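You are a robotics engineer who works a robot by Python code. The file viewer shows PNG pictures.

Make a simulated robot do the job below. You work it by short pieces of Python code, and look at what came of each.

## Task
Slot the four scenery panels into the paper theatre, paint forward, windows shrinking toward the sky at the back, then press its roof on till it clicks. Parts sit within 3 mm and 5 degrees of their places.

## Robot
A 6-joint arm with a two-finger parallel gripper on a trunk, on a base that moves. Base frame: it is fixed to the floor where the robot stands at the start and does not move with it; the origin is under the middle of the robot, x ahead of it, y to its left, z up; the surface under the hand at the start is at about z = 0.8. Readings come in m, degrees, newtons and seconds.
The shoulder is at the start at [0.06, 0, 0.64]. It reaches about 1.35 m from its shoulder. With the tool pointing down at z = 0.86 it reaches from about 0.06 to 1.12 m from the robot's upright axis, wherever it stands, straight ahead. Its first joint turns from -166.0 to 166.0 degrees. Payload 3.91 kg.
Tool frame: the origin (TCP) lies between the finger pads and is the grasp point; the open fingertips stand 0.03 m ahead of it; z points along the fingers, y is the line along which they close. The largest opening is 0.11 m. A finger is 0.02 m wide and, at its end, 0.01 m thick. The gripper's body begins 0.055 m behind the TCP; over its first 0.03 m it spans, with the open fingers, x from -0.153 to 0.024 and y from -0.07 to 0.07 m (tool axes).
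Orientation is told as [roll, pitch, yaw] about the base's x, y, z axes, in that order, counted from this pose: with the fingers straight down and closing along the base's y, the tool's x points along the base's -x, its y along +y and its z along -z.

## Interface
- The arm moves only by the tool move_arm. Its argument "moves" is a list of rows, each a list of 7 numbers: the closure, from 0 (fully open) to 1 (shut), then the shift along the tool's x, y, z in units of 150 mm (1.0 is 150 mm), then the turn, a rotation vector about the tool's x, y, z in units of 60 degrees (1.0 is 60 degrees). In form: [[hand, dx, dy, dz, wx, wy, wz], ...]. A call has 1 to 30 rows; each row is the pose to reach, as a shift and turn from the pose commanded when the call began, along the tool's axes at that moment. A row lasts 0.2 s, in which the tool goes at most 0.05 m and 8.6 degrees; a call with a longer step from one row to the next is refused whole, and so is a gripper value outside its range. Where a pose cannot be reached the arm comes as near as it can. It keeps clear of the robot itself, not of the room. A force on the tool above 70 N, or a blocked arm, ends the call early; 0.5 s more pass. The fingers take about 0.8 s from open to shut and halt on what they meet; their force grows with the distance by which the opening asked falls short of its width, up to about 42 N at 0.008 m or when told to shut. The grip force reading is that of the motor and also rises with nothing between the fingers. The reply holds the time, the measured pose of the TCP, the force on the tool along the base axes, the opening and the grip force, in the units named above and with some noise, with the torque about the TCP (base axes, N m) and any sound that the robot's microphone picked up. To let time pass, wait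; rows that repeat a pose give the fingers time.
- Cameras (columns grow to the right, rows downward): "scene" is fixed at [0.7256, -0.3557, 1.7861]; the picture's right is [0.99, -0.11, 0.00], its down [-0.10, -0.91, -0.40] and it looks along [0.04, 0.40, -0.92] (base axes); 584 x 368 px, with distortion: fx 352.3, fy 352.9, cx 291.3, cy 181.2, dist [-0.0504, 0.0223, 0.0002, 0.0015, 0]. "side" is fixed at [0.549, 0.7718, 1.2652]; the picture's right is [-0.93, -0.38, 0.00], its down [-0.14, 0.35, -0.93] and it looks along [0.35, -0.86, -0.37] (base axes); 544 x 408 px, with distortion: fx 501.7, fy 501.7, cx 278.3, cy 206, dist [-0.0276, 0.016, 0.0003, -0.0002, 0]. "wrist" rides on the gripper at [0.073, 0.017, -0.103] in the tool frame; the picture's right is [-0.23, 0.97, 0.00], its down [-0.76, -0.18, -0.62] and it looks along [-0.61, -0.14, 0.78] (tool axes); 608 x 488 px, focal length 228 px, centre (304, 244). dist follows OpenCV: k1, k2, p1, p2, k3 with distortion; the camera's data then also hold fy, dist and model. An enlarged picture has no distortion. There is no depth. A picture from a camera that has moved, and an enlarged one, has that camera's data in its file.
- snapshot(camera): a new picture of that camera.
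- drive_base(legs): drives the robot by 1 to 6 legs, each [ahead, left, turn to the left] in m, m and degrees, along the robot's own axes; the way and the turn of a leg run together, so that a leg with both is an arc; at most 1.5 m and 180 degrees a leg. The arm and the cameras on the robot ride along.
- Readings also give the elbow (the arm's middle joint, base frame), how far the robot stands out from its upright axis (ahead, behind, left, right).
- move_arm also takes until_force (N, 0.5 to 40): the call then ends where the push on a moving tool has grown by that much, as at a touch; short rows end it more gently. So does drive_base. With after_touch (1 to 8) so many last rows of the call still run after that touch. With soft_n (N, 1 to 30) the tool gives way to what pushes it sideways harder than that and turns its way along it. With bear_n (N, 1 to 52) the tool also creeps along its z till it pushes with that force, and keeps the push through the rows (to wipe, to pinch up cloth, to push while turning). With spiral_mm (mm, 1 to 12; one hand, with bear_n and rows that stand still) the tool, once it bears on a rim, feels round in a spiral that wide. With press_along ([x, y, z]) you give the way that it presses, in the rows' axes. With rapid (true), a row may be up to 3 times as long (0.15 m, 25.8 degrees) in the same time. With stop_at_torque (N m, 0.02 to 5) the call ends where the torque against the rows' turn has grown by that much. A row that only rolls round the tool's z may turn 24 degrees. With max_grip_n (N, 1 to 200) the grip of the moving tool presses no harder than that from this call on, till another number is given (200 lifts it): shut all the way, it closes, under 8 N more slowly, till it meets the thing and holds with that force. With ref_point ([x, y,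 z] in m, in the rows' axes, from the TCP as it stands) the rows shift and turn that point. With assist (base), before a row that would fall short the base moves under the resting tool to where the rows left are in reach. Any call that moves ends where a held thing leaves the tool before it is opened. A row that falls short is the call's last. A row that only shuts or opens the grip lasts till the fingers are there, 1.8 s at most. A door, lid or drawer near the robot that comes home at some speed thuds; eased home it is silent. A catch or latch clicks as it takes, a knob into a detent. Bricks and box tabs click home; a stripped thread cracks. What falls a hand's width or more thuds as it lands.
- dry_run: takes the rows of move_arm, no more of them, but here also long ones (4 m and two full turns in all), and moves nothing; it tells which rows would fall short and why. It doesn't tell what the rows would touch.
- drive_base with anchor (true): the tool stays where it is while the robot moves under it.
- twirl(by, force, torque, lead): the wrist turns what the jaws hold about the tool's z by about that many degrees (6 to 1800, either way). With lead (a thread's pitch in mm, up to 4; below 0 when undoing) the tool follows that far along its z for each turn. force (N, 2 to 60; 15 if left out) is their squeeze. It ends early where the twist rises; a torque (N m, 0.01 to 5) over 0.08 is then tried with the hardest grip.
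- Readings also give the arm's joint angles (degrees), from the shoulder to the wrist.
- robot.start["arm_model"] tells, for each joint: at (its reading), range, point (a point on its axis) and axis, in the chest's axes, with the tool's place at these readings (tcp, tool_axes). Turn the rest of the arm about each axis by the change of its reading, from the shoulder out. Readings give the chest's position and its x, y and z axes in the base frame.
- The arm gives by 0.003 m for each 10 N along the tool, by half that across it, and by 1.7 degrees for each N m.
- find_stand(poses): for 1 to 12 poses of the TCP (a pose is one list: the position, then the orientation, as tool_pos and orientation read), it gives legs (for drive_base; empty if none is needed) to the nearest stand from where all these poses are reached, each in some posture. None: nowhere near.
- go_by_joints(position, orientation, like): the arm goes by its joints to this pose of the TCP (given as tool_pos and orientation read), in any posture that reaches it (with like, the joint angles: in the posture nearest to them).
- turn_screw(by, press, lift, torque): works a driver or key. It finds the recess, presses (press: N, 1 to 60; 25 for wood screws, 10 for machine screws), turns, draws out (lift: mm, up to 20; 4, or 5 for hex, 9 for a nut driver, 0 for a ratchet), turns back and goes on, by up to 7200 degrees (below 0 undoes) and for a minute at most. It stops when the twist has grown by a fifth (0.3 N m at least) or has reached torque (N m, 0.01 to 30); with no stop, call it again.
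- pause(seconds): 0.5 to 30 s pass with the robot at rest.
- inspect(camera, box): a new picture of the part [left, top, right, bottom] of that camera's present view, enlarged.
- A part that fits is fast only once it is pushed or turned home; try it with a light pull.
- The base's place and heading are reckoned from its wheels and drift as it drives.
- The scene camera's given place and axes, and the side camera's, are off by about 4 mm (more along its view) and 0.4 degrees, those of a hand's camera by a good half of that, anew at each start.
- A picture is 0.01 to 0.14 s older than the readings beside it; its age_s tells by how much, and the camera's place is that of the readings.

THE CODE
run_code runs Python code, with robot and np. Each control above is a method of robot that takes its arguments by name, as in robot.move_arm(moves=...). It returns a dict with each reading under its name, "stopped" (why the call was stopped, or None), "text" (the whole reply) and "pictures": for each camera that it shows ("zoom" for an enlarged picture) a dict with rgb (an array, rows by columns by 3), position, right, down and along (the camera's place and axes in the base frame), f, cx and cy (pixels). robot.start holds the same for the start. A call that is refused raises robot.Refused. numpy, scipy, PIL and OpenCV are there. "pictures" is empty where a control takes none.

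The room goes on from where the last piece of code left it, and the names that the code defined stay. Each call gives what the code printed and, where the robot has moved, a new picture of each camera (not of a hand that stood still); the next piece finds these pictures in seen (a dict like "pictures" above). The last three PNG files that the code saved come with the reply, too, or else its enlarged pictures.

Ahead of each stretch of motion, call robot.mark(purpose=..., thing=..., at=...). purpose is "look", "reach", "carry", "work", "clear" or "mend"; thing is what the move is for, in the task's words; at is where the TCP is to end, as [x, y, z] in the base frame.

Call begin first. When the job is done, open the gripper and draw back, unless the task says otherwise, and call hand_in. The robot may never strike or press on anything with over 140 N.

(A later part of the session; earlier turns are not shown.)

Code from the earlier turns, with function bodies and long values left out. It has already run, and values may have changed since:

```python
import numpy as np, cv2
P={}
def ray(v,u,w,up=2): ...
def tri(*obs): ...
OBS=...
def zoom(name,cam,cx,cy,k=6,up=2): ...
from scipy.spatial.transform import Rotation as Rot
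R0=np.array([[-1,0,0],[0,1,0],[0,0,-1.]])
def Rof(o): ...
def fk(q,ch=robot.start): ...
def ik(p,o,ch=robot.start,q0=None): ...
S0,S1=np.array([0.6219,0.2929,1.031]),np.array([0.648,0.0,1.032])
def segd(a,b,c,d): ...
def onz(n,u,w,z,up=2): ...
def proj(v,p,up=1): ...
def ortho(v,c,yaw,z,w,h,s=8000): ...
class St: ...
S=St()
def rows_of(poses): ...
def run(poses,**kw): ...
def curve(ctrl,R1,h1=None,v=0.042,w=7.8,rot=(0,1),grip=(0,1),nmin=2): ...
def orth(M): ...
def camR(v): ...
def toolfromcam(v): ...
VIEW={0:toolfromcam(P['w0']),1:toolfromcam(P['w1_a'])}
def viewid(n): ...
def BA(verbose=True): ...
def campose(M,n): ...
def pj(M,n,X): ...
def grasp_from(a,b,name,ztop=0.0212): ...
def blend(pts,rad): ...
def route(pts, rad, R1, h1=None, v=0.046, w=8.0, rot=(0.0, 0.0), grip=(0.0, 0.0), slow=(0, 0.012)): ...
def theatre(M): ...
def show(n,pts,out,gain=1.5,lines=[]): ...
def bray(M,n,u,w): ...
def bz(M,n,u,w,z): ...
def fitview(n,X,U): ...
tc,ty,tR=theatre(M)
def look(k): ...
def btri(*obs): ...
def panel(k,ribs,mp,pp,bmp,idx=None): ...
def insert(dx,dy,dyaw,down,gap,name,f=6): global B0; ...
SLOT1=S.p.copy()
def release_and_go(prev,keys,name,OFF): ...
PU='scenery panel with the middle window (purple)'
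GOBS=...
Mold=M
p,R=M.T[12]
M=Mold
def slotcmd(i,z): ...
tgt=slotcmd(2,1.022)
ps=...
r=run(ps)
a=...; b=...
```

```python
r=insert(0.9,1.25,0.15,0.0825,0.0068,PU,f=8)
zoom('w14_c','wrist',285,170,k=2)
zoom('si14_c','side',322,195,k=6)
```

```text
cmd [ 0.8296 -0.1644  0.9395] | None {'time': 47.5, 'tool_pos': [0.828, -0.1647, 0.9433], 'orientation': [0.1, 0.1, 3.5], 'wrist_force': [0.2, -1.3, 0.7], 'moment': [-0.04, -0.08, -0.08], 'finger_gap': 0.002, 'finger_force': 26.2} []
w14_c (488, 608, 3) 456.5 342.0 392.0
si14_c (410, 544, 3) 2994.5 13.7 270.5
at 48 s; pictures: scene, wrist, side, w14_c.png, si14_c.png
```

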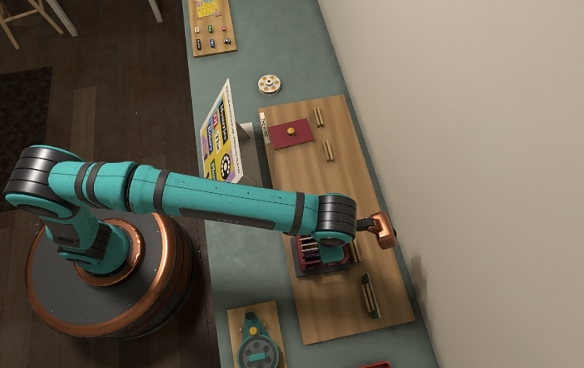

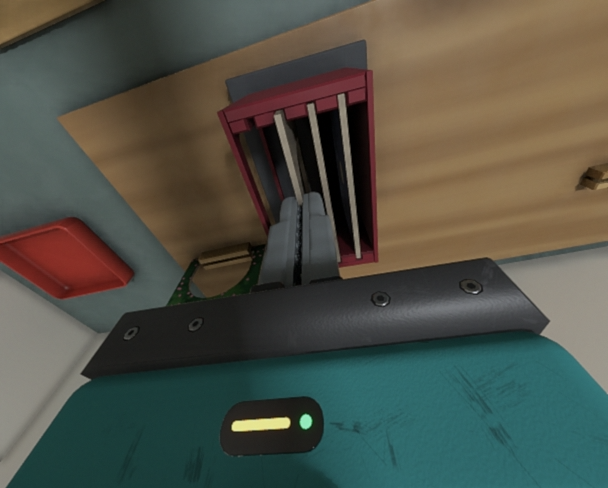

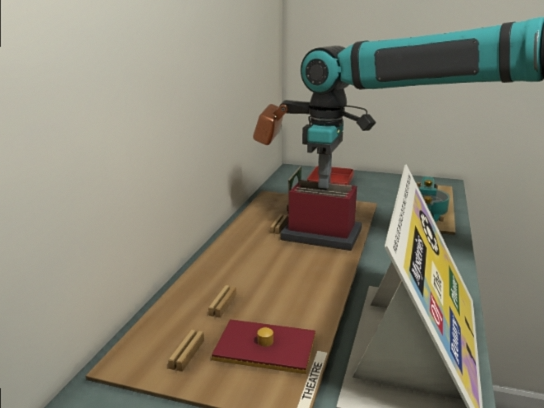

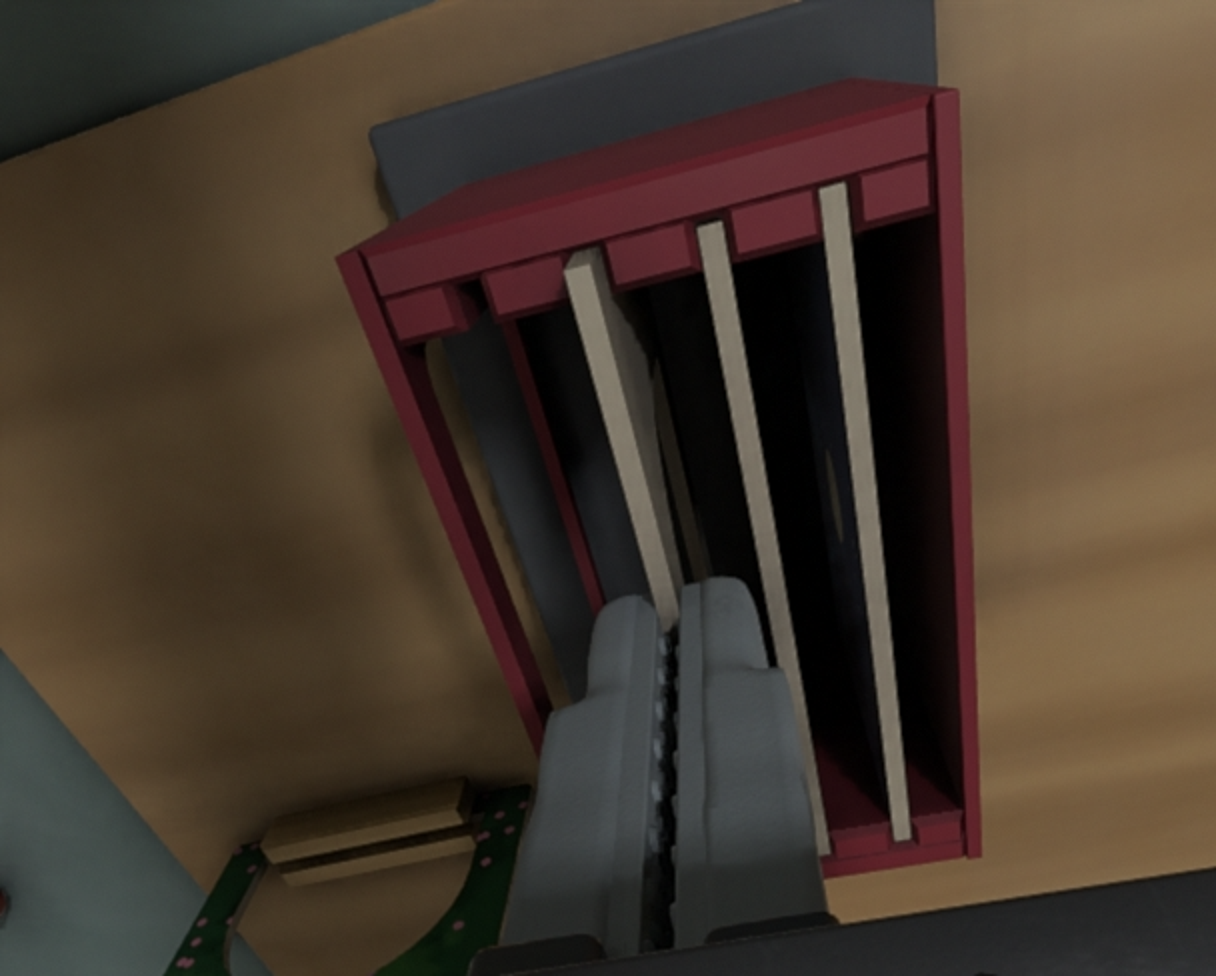

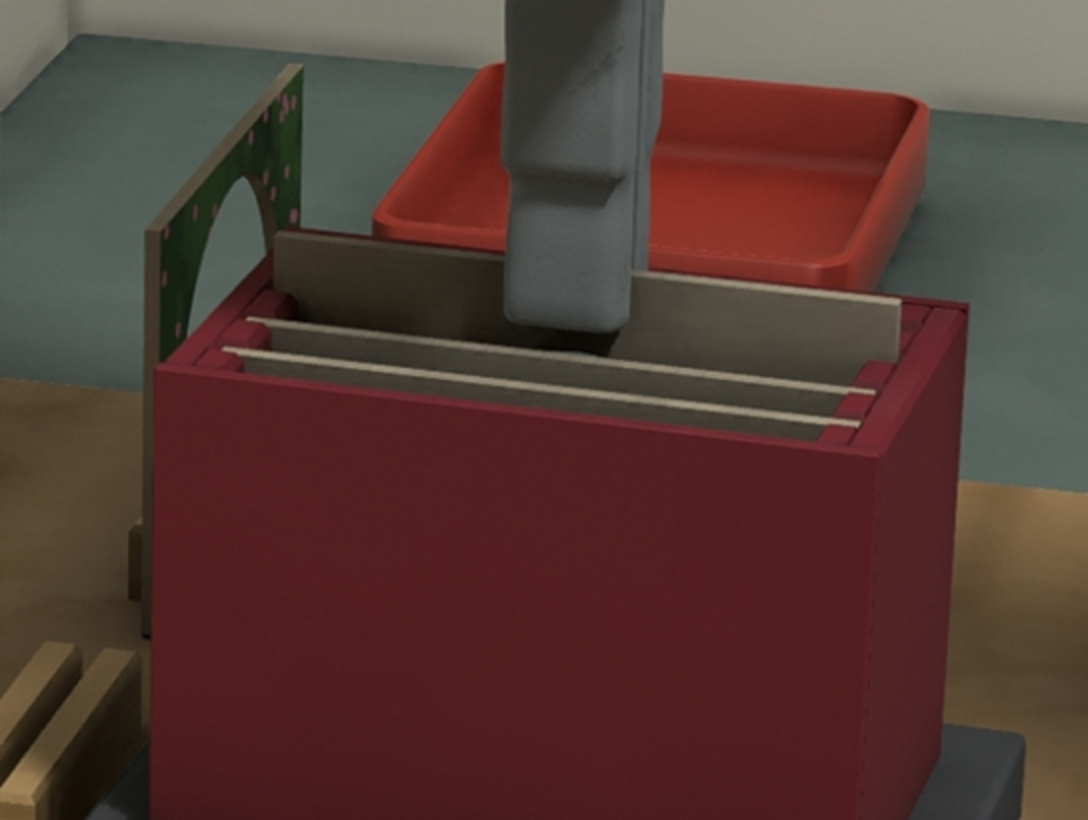

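```python
SLOT2=S.p.copy()
GR='scenery panel with the largest window (green)'
print(M.X['gr_p'],M.X['gr_m'])
r=release_and_go(PU,['gr_p','gr_m'],GR,np.array([-0.0018,-0.0003,0.003]))
zoom('w15_a','wrist',300,170,k=2.6)
zoom('si15_a','side',310,180,k=5)
zoom('w15_c','wrist',160,80,k=3)
```

```text
[ 0.9304 -0.2328  0.8929] [ 0.9408 -0.3422  0.8929]
cmd [ 0.8296 -0.1644  0.9395] | None {'time': 48.0, 'tool_pos': [0.8288, -0.1639, 0.943], 'orientation': [0.1, 0.2, 3.5], 'wrist_force': [0.4, 1.0, 0.1], 'moment': [-0.03, 0.0, 0.01], 'finger_gap': 0.016, 'finger_force': 0.0} ['mean force: [-0.2, -0.2, 0.03]']
[ 0.9356 -0.2875  0.8929] -84.59574384410207
cmd [ 0.9374 -0.2872  0.937 ] | None {'time': 51.3, 'tool_pos': [0.9348, -0.2855, 0.9385], 'orientation': [-0.1, 0.0, -84.7], 'wrist_force': [0.3, 0.9, -0.2], 'moment': [0.02, -0.03, -0.02], 'finger_gap': 0.022, 'finger_force': 0.1} []
w15_a (488, 608, 3) 592.5 314.4 436.1
si15_a (410, 544, 3) 2500.6 111.0 334.5
w15_c (488, 608, 3) 683.4 736.6 730.5
at 51 s; pictures: scene, wrist, side, w15_a.png, si15_a.png, w15_c.png
```

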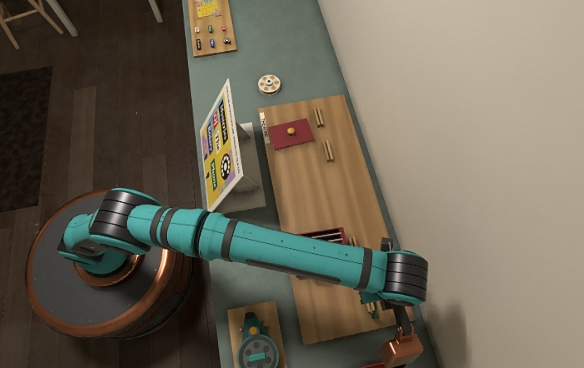

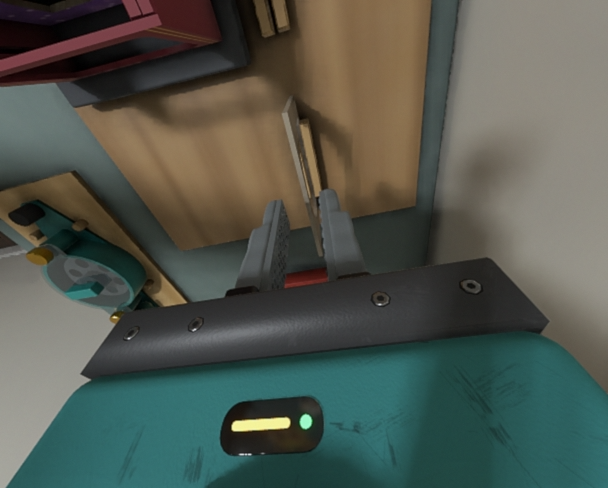

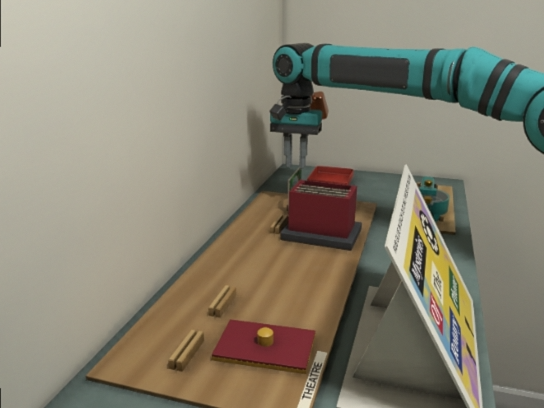

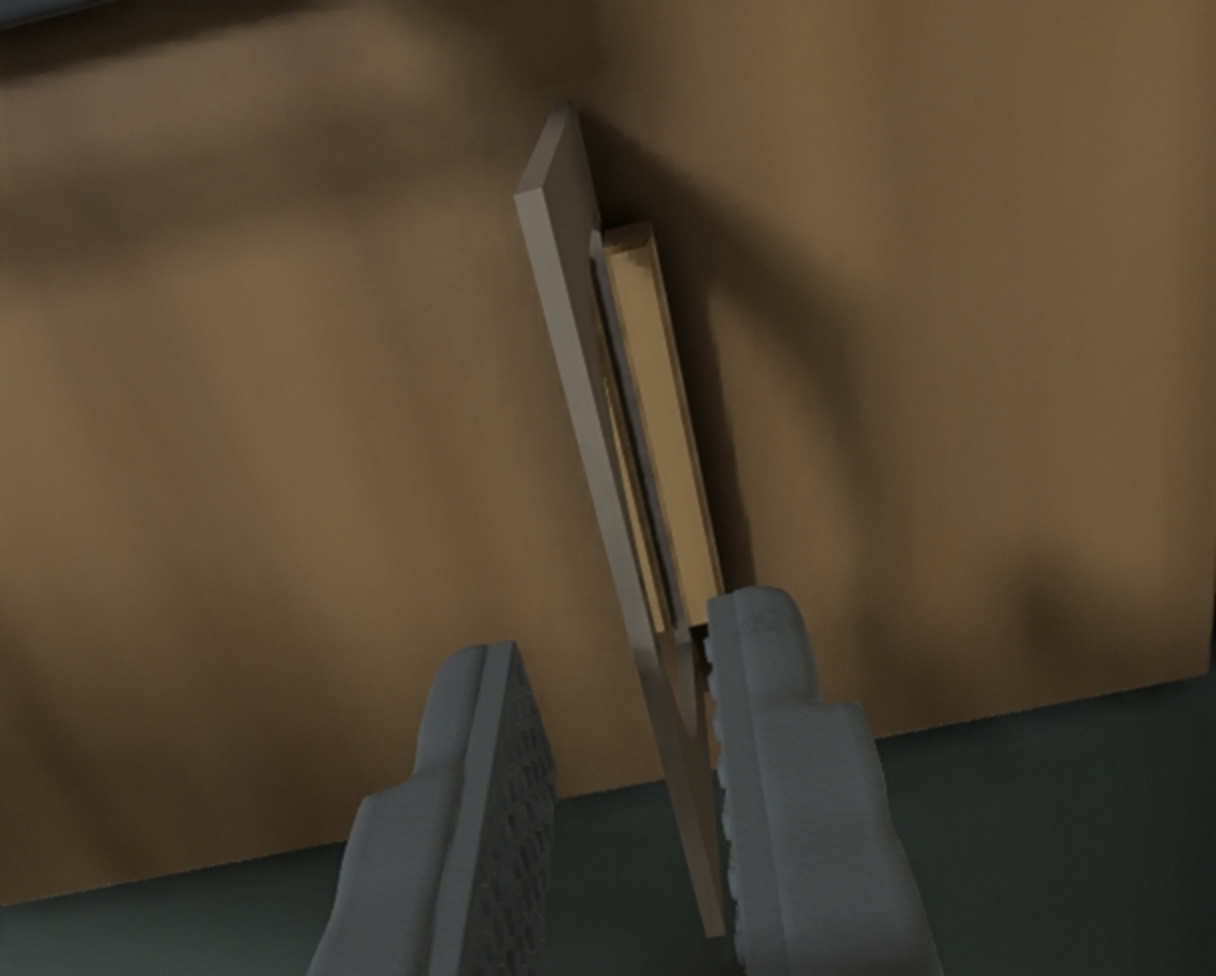

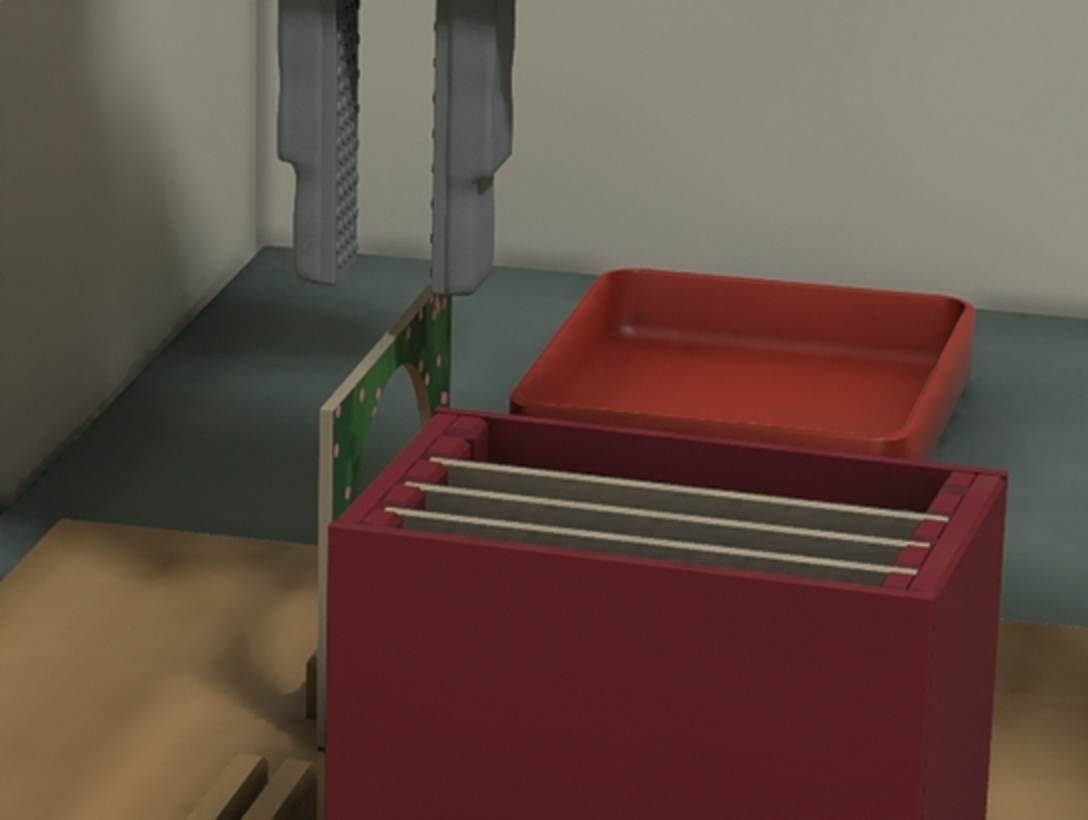

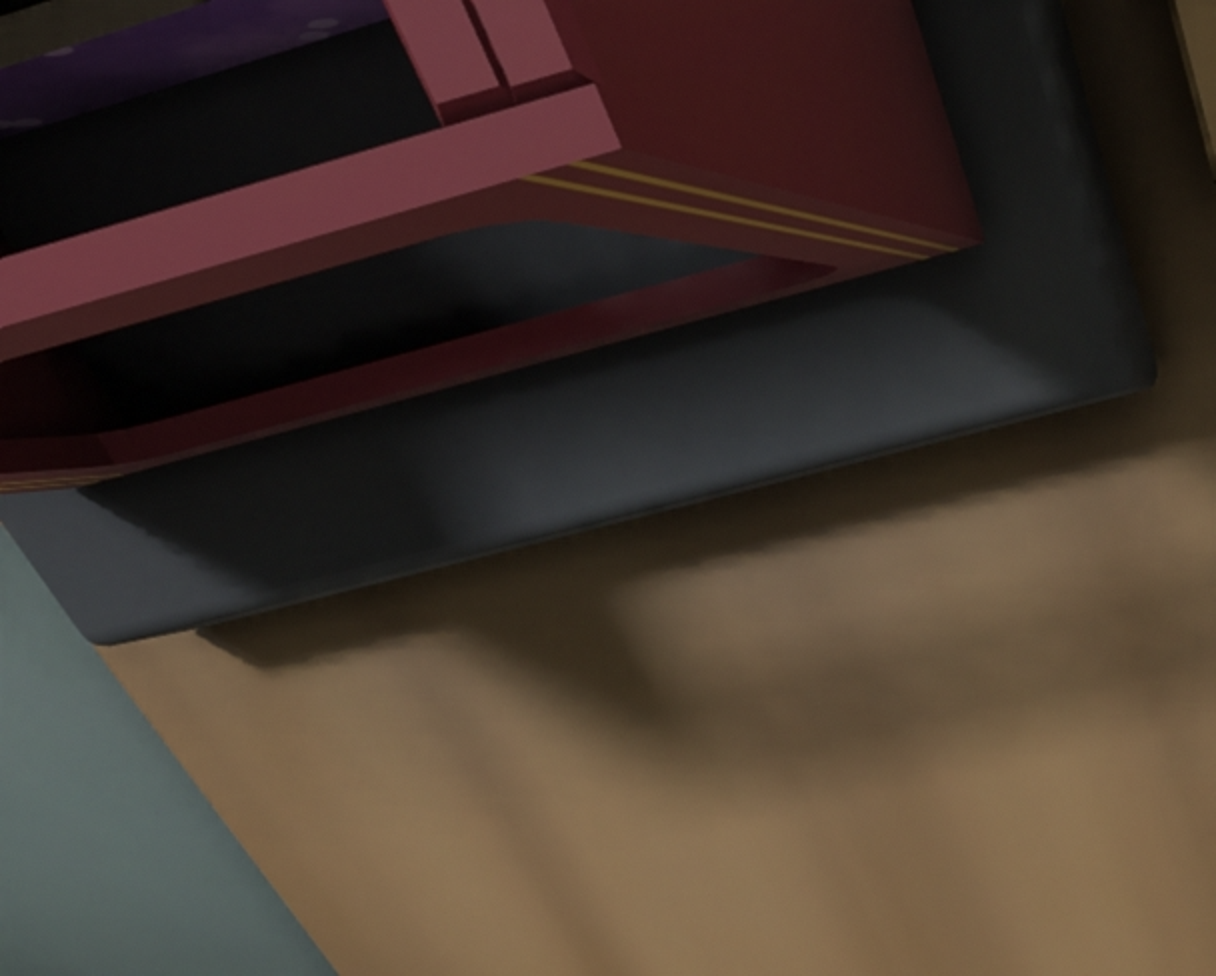

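```python
VIEW[15]=toolfromcam(P['w15_a'])
OBS['gr_p'].append(('w15_a',527.5,193));OBS['gr_m'].append(('w15_a',716,937));OBS['th_pm'].append(('w15_c',621,148));OBS['board_pm'].append(('w15_a',1207,673))
GOBS+=[((1,.011),'si15_a',336,284,4),((1,-.011),'si15_a',433,293,4)]
OBS['ro_mp']=[o for o in OBS['ro_mp'] if o[0]!='w12']
Mall=BA()
p,R=Mall.T[15];a,b=[R.T@(Mall.X[k]-p) for k in ['gr_p','gr_m']];print(a,b,np.linalg.norm(a-b))
assert np.abs((a+b)[:2]/2).max()<0.004 and 0.044<a[2]<0.051
r=grasp_from(a,b,GR,ztop=0.0222)
assert 0.0008<r['finger_gap']<0.0035
tgt=SLOT2+tR@[-0.0008,-0.0162,0];tgt[2]=1.0215
ps=route([[S.p[0],S.p[1],1.06],[tgt[0],tgt[1],1.06],tgt],[(0.055,0.055),(0.07,0.03)],Rof([0,0,3.45]),rot=(0.075,0.02),slow=(0.025,0.025))
for h,p,R in ps:
    E=(np.array([p+R@[x,0,.1065] for x in np.linspace(-.055,.055,23)])-tc)@tR
    d=np.linalg.norm(np.maximum(np.c_[np.abs(E[:,0])-.062,np.abs(E[:,1])-.039,E[:,2]],0),axis=1).min();print(round(d,3),end=' ');assert d>0.002
robot.mark(purpose='carry',thing=GR,at=tgt.tolist())
r=run(ps)
def look(k):
    zoom(f'w{k}_b','wrist',312,105,k=5);show(f'w{k}_b',[],f'w{k}_b.png',1.5)
    zoom(f'si{k}_a','side',324,170,k=6);show(f'si{k}_a',[],f'si{k}_a.png',1.5)
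    zoom(f'sc{k}_a','scene',325,245,k=6);show(f'sc{k}_a',[],f'sc{k}_a.png',1.3)
look(16)
```

```text
cost 30.612203065060864 159
[[ 1.61  4.5  -7.2   0.32 -0.17 -0.2 ]
 [ 0.93  3.02 -1.13 -0.02 -0.06 -0.18]
 [-0.7   0.22  2.17  0.05 -0.07 -0.15]
 [ 0.01  0.72  0.06  0.02 -0.03  0.06]
 [ 0.65 -0.57  0.25  0.04  0.03 -0.06]
 [ 0.11 -0.3  -0.1  -0.05 -0.    0.02]
 [-0.19 -0.13  0.08  0.06  0.03 -0.04]
 [-0.38 -0.13 -0.43 -0.03  0.03  0.07]
 [-0.15  0.85  0.41 -0.01  0.   -0.07]] [ 0.0236  0.0252  0.046  -0.065   0.0095  0.0291  0.0009]
[('ro_mm', 'w12', [0.2, 3.7]), ((1, -0.055), 'w0_L', [4.4, -0.6])]
[0.053  0.0011 0.0447] [-0.0572  0.0015  0.0448] 0.11014603389354254
shift [-0.0021  0.0013  0.0225] turn -0.19440786376664249
cmd [ 0.9389 -0.2892  0.9145] | None {'time': 53.3, 'tool_pos': [0.9376, -0.2878, 0.9169], 'orientation': [0.2, 0.1, -84.2], 'wrist_force': [-0.7, 0.2, -0.2], 'moment': [-0.02, 0.06, -0.02], 'finger_gap': 0.002, 'finger_force': 41.9} ['mean force: [-0.16, -0.04, -0.01]']
0.061 0.061 0.061 0.057 0.052 0.05 0.049 0.049 0.047 0.044 0.043 0.041 0.039 0.032 0.018 0.003 cmd [ 0.8297 -0.1807  1.0215] | None {'time': 57.0, 'tool_pos': [0.8286, -0.1807, 1.0243], 'orientation': [0.4, -0.1, 3.4], 'wrist_force': [0.2, 0.2, 0.5], 'moment': [0.02, 0.01, -0.02], 'finger_gap': 0.0021, 'finger_force': 26.1} []
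w16_b (488, 608, 3) 1136.7 264.2 936.2
si16_a (410, 544, 3) 2994.5 1.9 419.8
sc16_a (372, 584, 3) 2110.7 92.1 -194.2
at 57 s; pictures: scene, wrist, side, w16_b.png, si16_a.png, sc16_a.png
```

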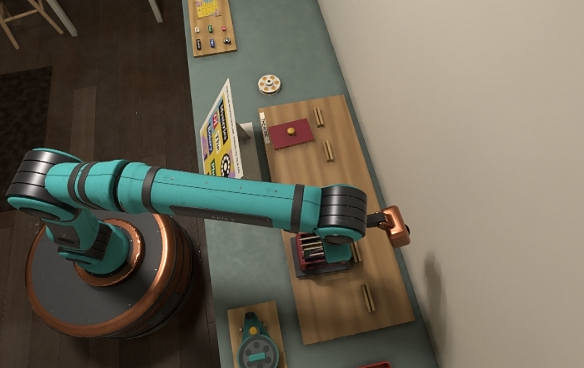

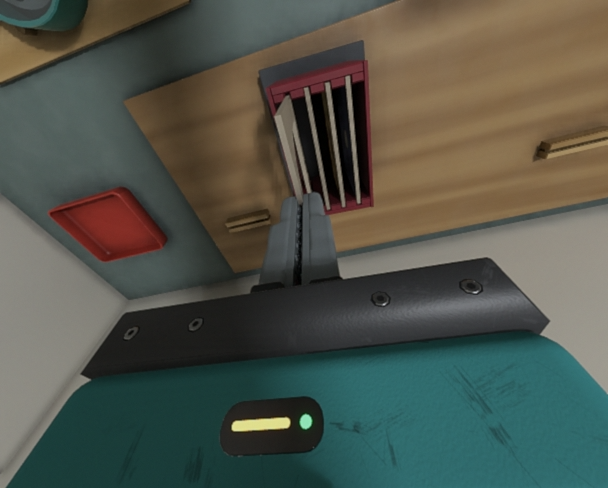

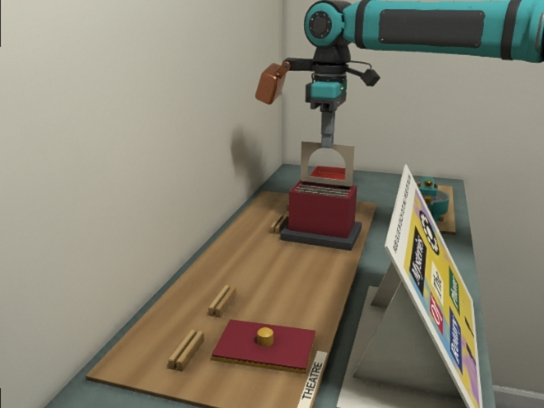

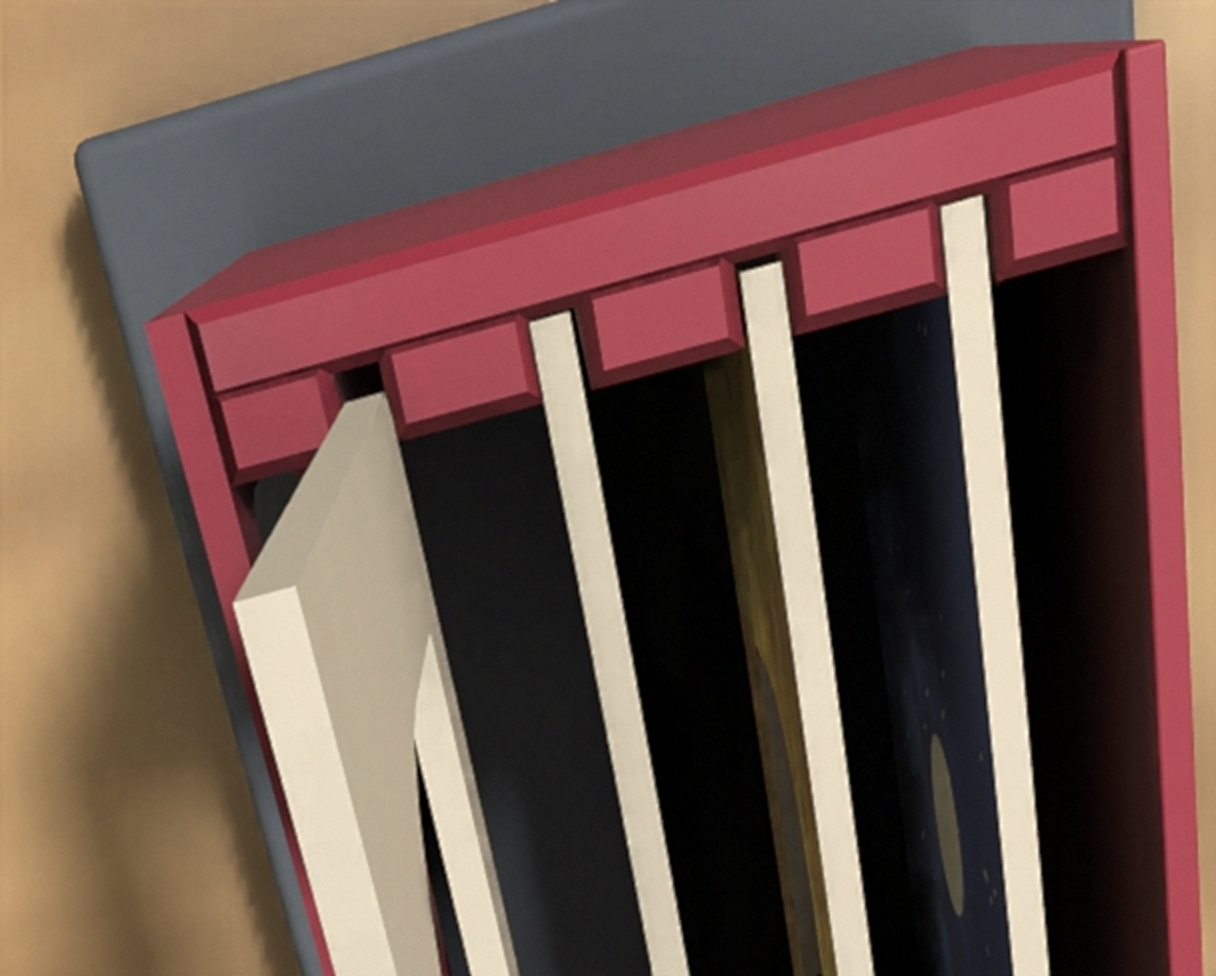

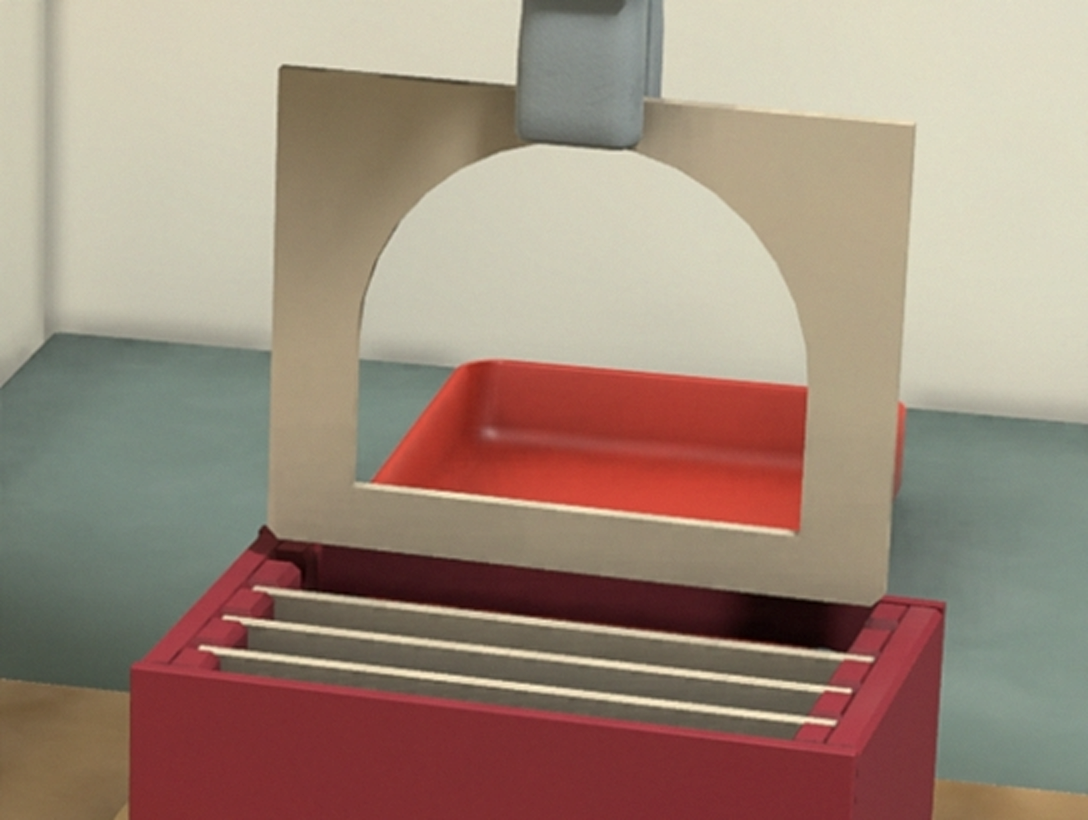

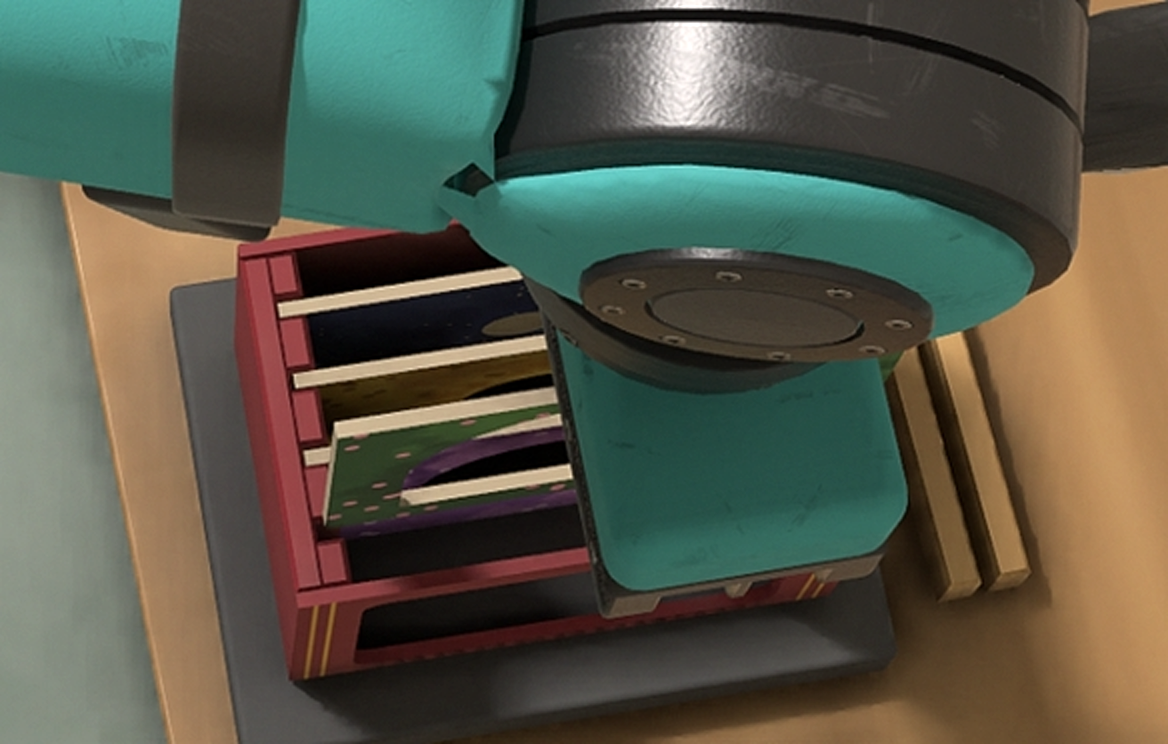

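```python
def edge_line(n,u0,u1,v0,v1,sign):
    g=cv2.resize(P[n]['rgb'],None,fx=2,fy=2,interpolation=cv2.INTER_CUBIC).astype(float)[...,2];pts=[]
    for u in range(u0,u1,3):
        v=int(round(v0+(v1-v0)*(u-u0)/(u1-u0)));d=sign*np.diff(g[v-6:v+7,u]);d=np.maximum(d-.3*d.max(),0)
        pts.append((u+.5,v-5+(d*np.arange(12)).sum()/d.sum()))
    pts=np.array(pts);return np.polyfit(pts[:,0],pts[:,1],1)
l=edge_line('sc16_a',342,548,435,403,-1);print(l)
A,B=[tR.T@(bz(M,'sc16_a',u,np.polyval(l,u),tc[2]+.09)-tc)*1000 for u in (342,548)];print(A,B,np.degrees((B[1]-A[1])/(B[0]-A[0])))
q=panel(16,[(220,401),(315,376),(328,441),(238,470),(390,355),(515,322),(526,392),(407,425),(591,299),(720,265),(729,335),(604,371),(797,243),(930,208),(806,316),(1114,158),(1117,232)],
 [(295,586),(915,127),(335,423)],[(280,68),(902,423+l[0]*567)],[(384,392),(886,593)])
```

```text
[ -0.1637 494.195 ]
[-53.5503 -25.428   90.    ] [-14.0873 -25.1776  90.    ] 0.3635341225678689
fit [-0.34  0.87 -0.64  0.07 -0.   -0.02] 36.57816508700818
top near [-54.36 -23.26  88.98] [-0.8 -0.3 -2.2  0.3 -0.7 -2. ]
top far [ 55.26 -23.02  89.51] [ 0.6  0.2  0.6 -0.3]
low near [-54.26 -23.27   6.84] [-0.4 -0.8 -2.3 -0.3]
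at 57 s; pictures: none, as the robot has not moved
```

```python
r=insert(-0.85,-0.85,0,0.0795,0.0042,GR,f=8)
zoom('w17_c','wrist',300,170,k=2)
zoom('si17_c','side',322,195,k=6)
```

```text
cmd [ 0.8289 -0.1816  0.942 ] | None {'time': 61.0, 'tool_pos': [0.829, -0.1815, 0.9456], 'orientation': [0.2, 0.0, 3.3], 'wrist_force': [0.5, -0.3, -0.5], 'moment': [0.0, -0.01, -0.01], 'finger_gap': 0.0021, 'finger_force': 26.0} []
w17_c (488, 608, 3) 456.5 312.0 392.0
si17_c (410, 544, 3) 2994.5 13.7 270.5
at 61 s; pictures: scene, wrist, side, w17_c.png, si17_c.png
```

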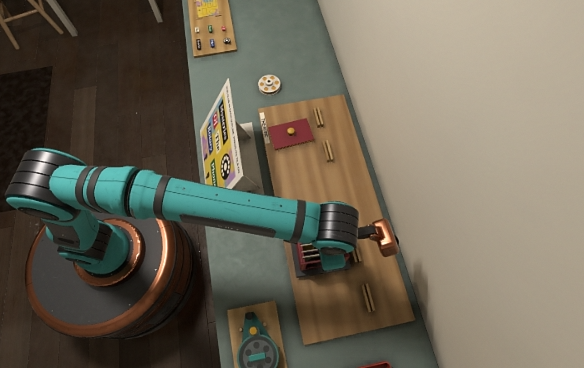

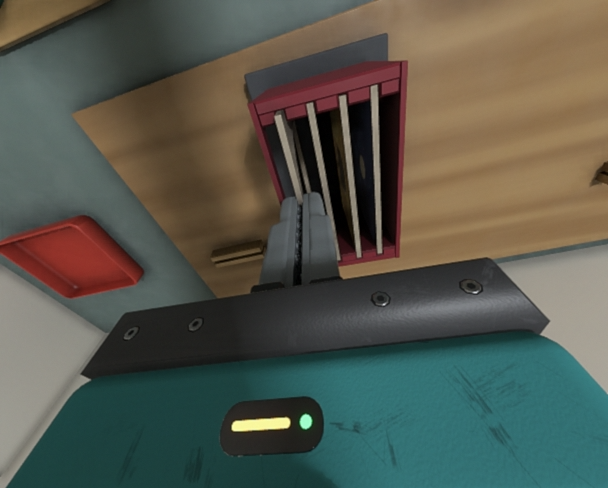

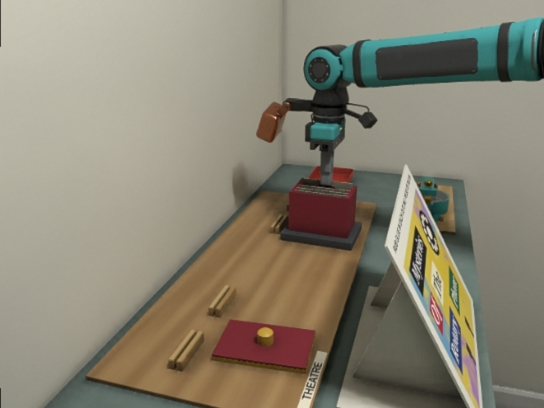

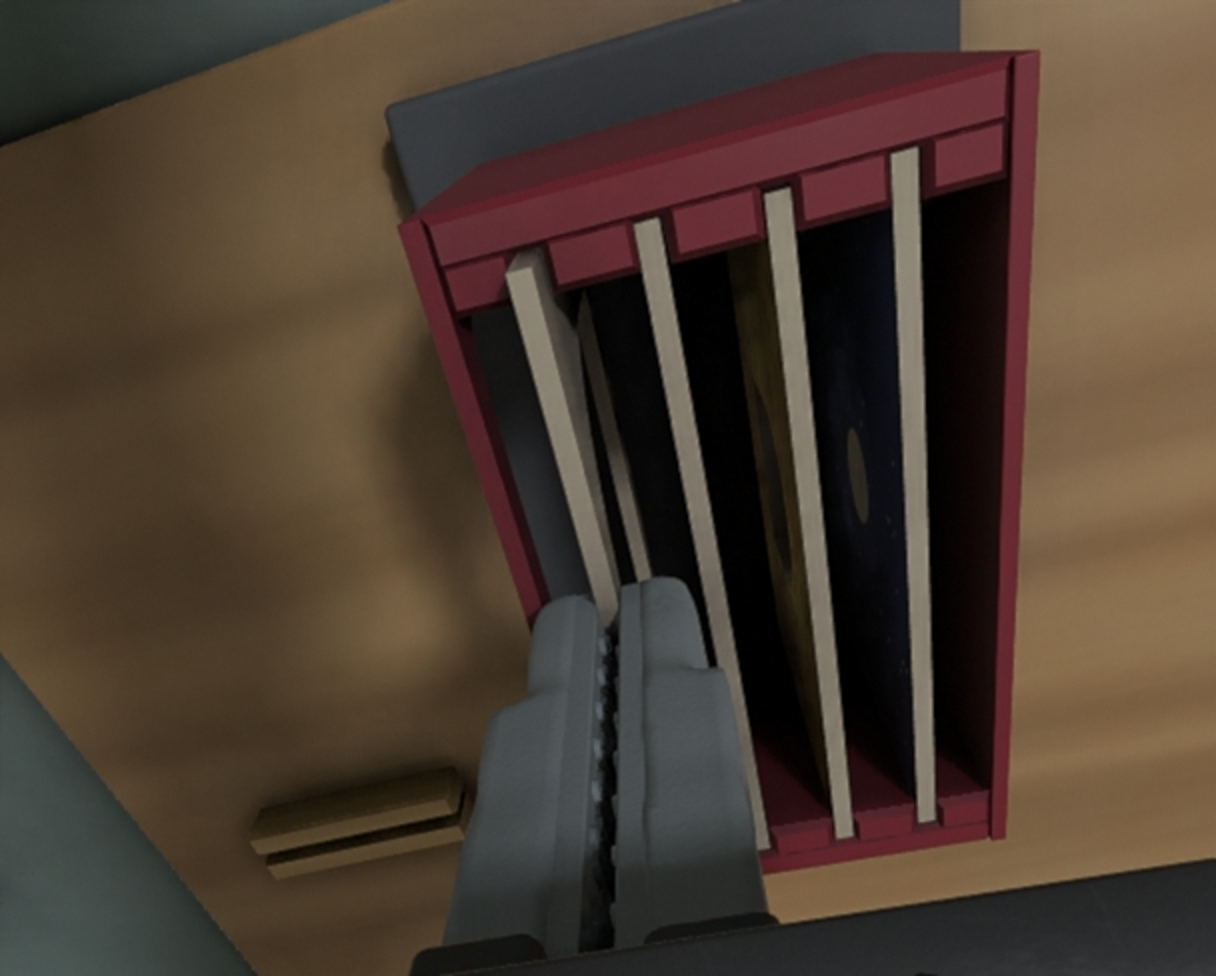

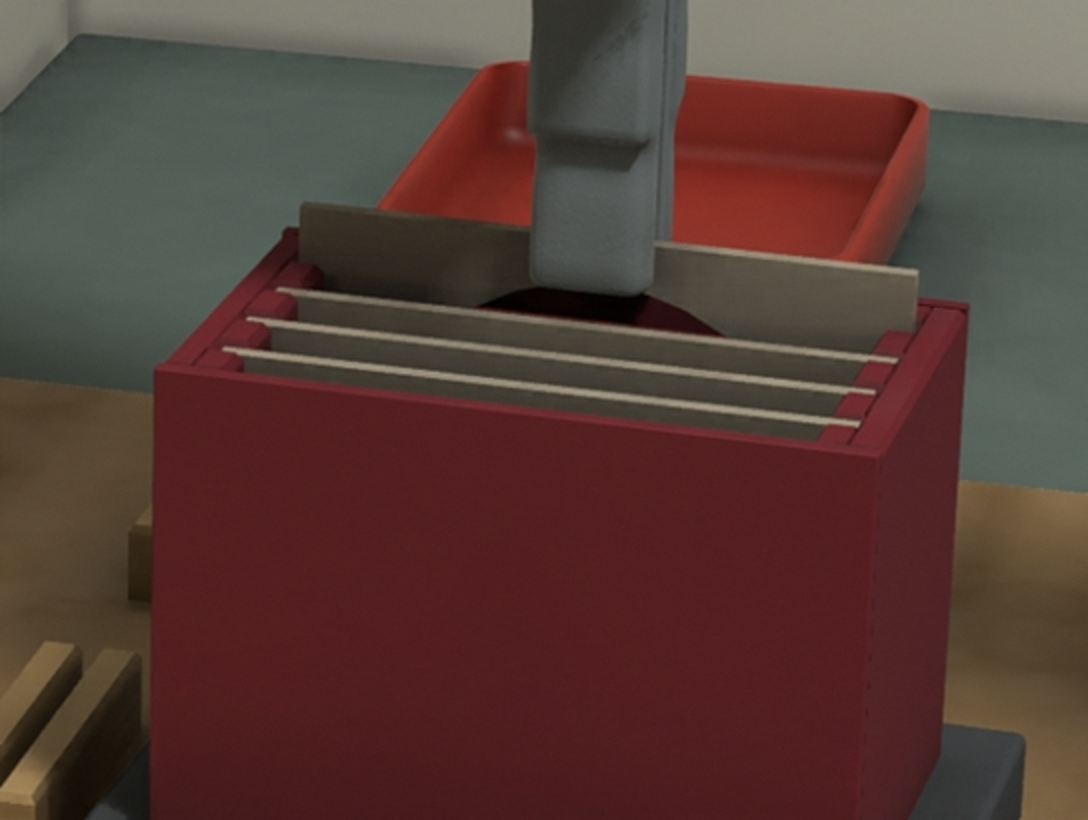

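```python
SLOT3=S.p.copy()
robot.mark(purpose='clear',thing=GR,at=S.p.tolist())
run([(0.86,S.p,S.R)])
C=np.array([Mall.X[k] for k in ['ro_mp','ro_pp','ro_pm','ro_mm']]);e=C[1]-C[0]+C[2]-C[3];ry=np.degrees(np.arctan2(e[1],e[0]));rc=C.mean(0)
print(rc,ry,np.linalg.norm(e)/2,np.linalg.norm(C[0]+C[1]-C[2]-C[3])/2,Mall.X['knob'])
tgt=np.array([rc[0],rc[1],0.882])-np.array([-0.0015,0.0005,0.0025])
ps=route([[S.p[0],S.p[1],0.985],[tgt[0],tgt[1],0.97],tgt],[(0.025,0.06),(0.15,0.07)],Rof([0,0,ry]),0.64,rot=(0.03,0.03),grip=(0.03,0.08))
for h,p,R in ps:
    pts=fk(ik(p,Rot.from_matrix(R@R0.T).as_euler('xyz',degrees=True))[0])[2];c=p+R@[.115,.025,-.13]
    print(p,round(segd(pts[4],pts[5],S0,S1),3),round(segd(c,c,S0,S1),3))
robot.mark(purpose='reach',thing='roof',at=tgt.tolist())
r=run(ps)
zoom('w18_a','wrist',305,170,k=2)
zoom('si18_a','side',330,250,k=1.6)
zoom('sc18_a','scene',324,251,k=6)
```

```text
cmd [ 0.8289 -0.1816  0.942 ] | None {'time': 61.6, 'tool_pos': [0.829, -0.1814, 0.944], 'orientation': [-0.1, 0.1, 3.3], 'wrist_force': [-1.3, -0.2, 0.2], 'moment': [0.03, -0.01, -0.01], 'finger_gap': 0.0148, 'finger_force': 0.0} ['mean force: [0.42, 0.17, -0.04]']
[0.7848 0.2357 0.818 ] 10.113440335877744 0.1306044503878545 0.08458849582802364 [0.7849 0.236  0.8345]
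[ 0.8289 -0.1816  0.9572] 0.206 0.184
[ 0.8271 -0.1643  0.979 ] 0.21 0.177
[ 0.8225 -0.1192  0.9828] 0.195 0.143
[ 0.8178 -0.0737  0.9811] 0.18 0.112
[ 0.8132 -0.0282  0.9795] 0.171 0.092
[0.8086 0.0172 0.9778] 0.169 0.089
[0.8039 0.0627 0.9762] 0.168 0.087
[0.7993 0.1082 0.9741] 0.166 0.085
[0.7947 0.1533 0.9683] 0.162 0.08
[0.7903 0.1966 0.9545] 0.151 0.068
[0.7869 0.2297 0.9244] 0.128 0.048
[0.7863 0.2352 0.8947] 0.107 0.042
[0.7863 0.2352 0.8795] 0.096 0.047
cmd [0.7863 0.2352 0.8795] | None {'time': 65.4, 'tool_pos': [0.7842, 0.2355, 0.883], 'orientation': [0.0, 0.1, 10.0], 'wrist_force': [0.5, -0.1, -0.6], 'moment': [-0.01, -0.04, 0.03], 'finger_gap': 0.04, 'finger_force': 0.0} []
w18_a (488, 608, 3) 456.5 302.0 392.0
si18_a (410, 544, 3) 797.9 188.7 134.9
sc18_a (372, 584, 3) 2110.7 92.1 -230.2
at 65 s; pictures: scene, wrist, side, w18_a.png, si18_a.png, sc18_a.png
```

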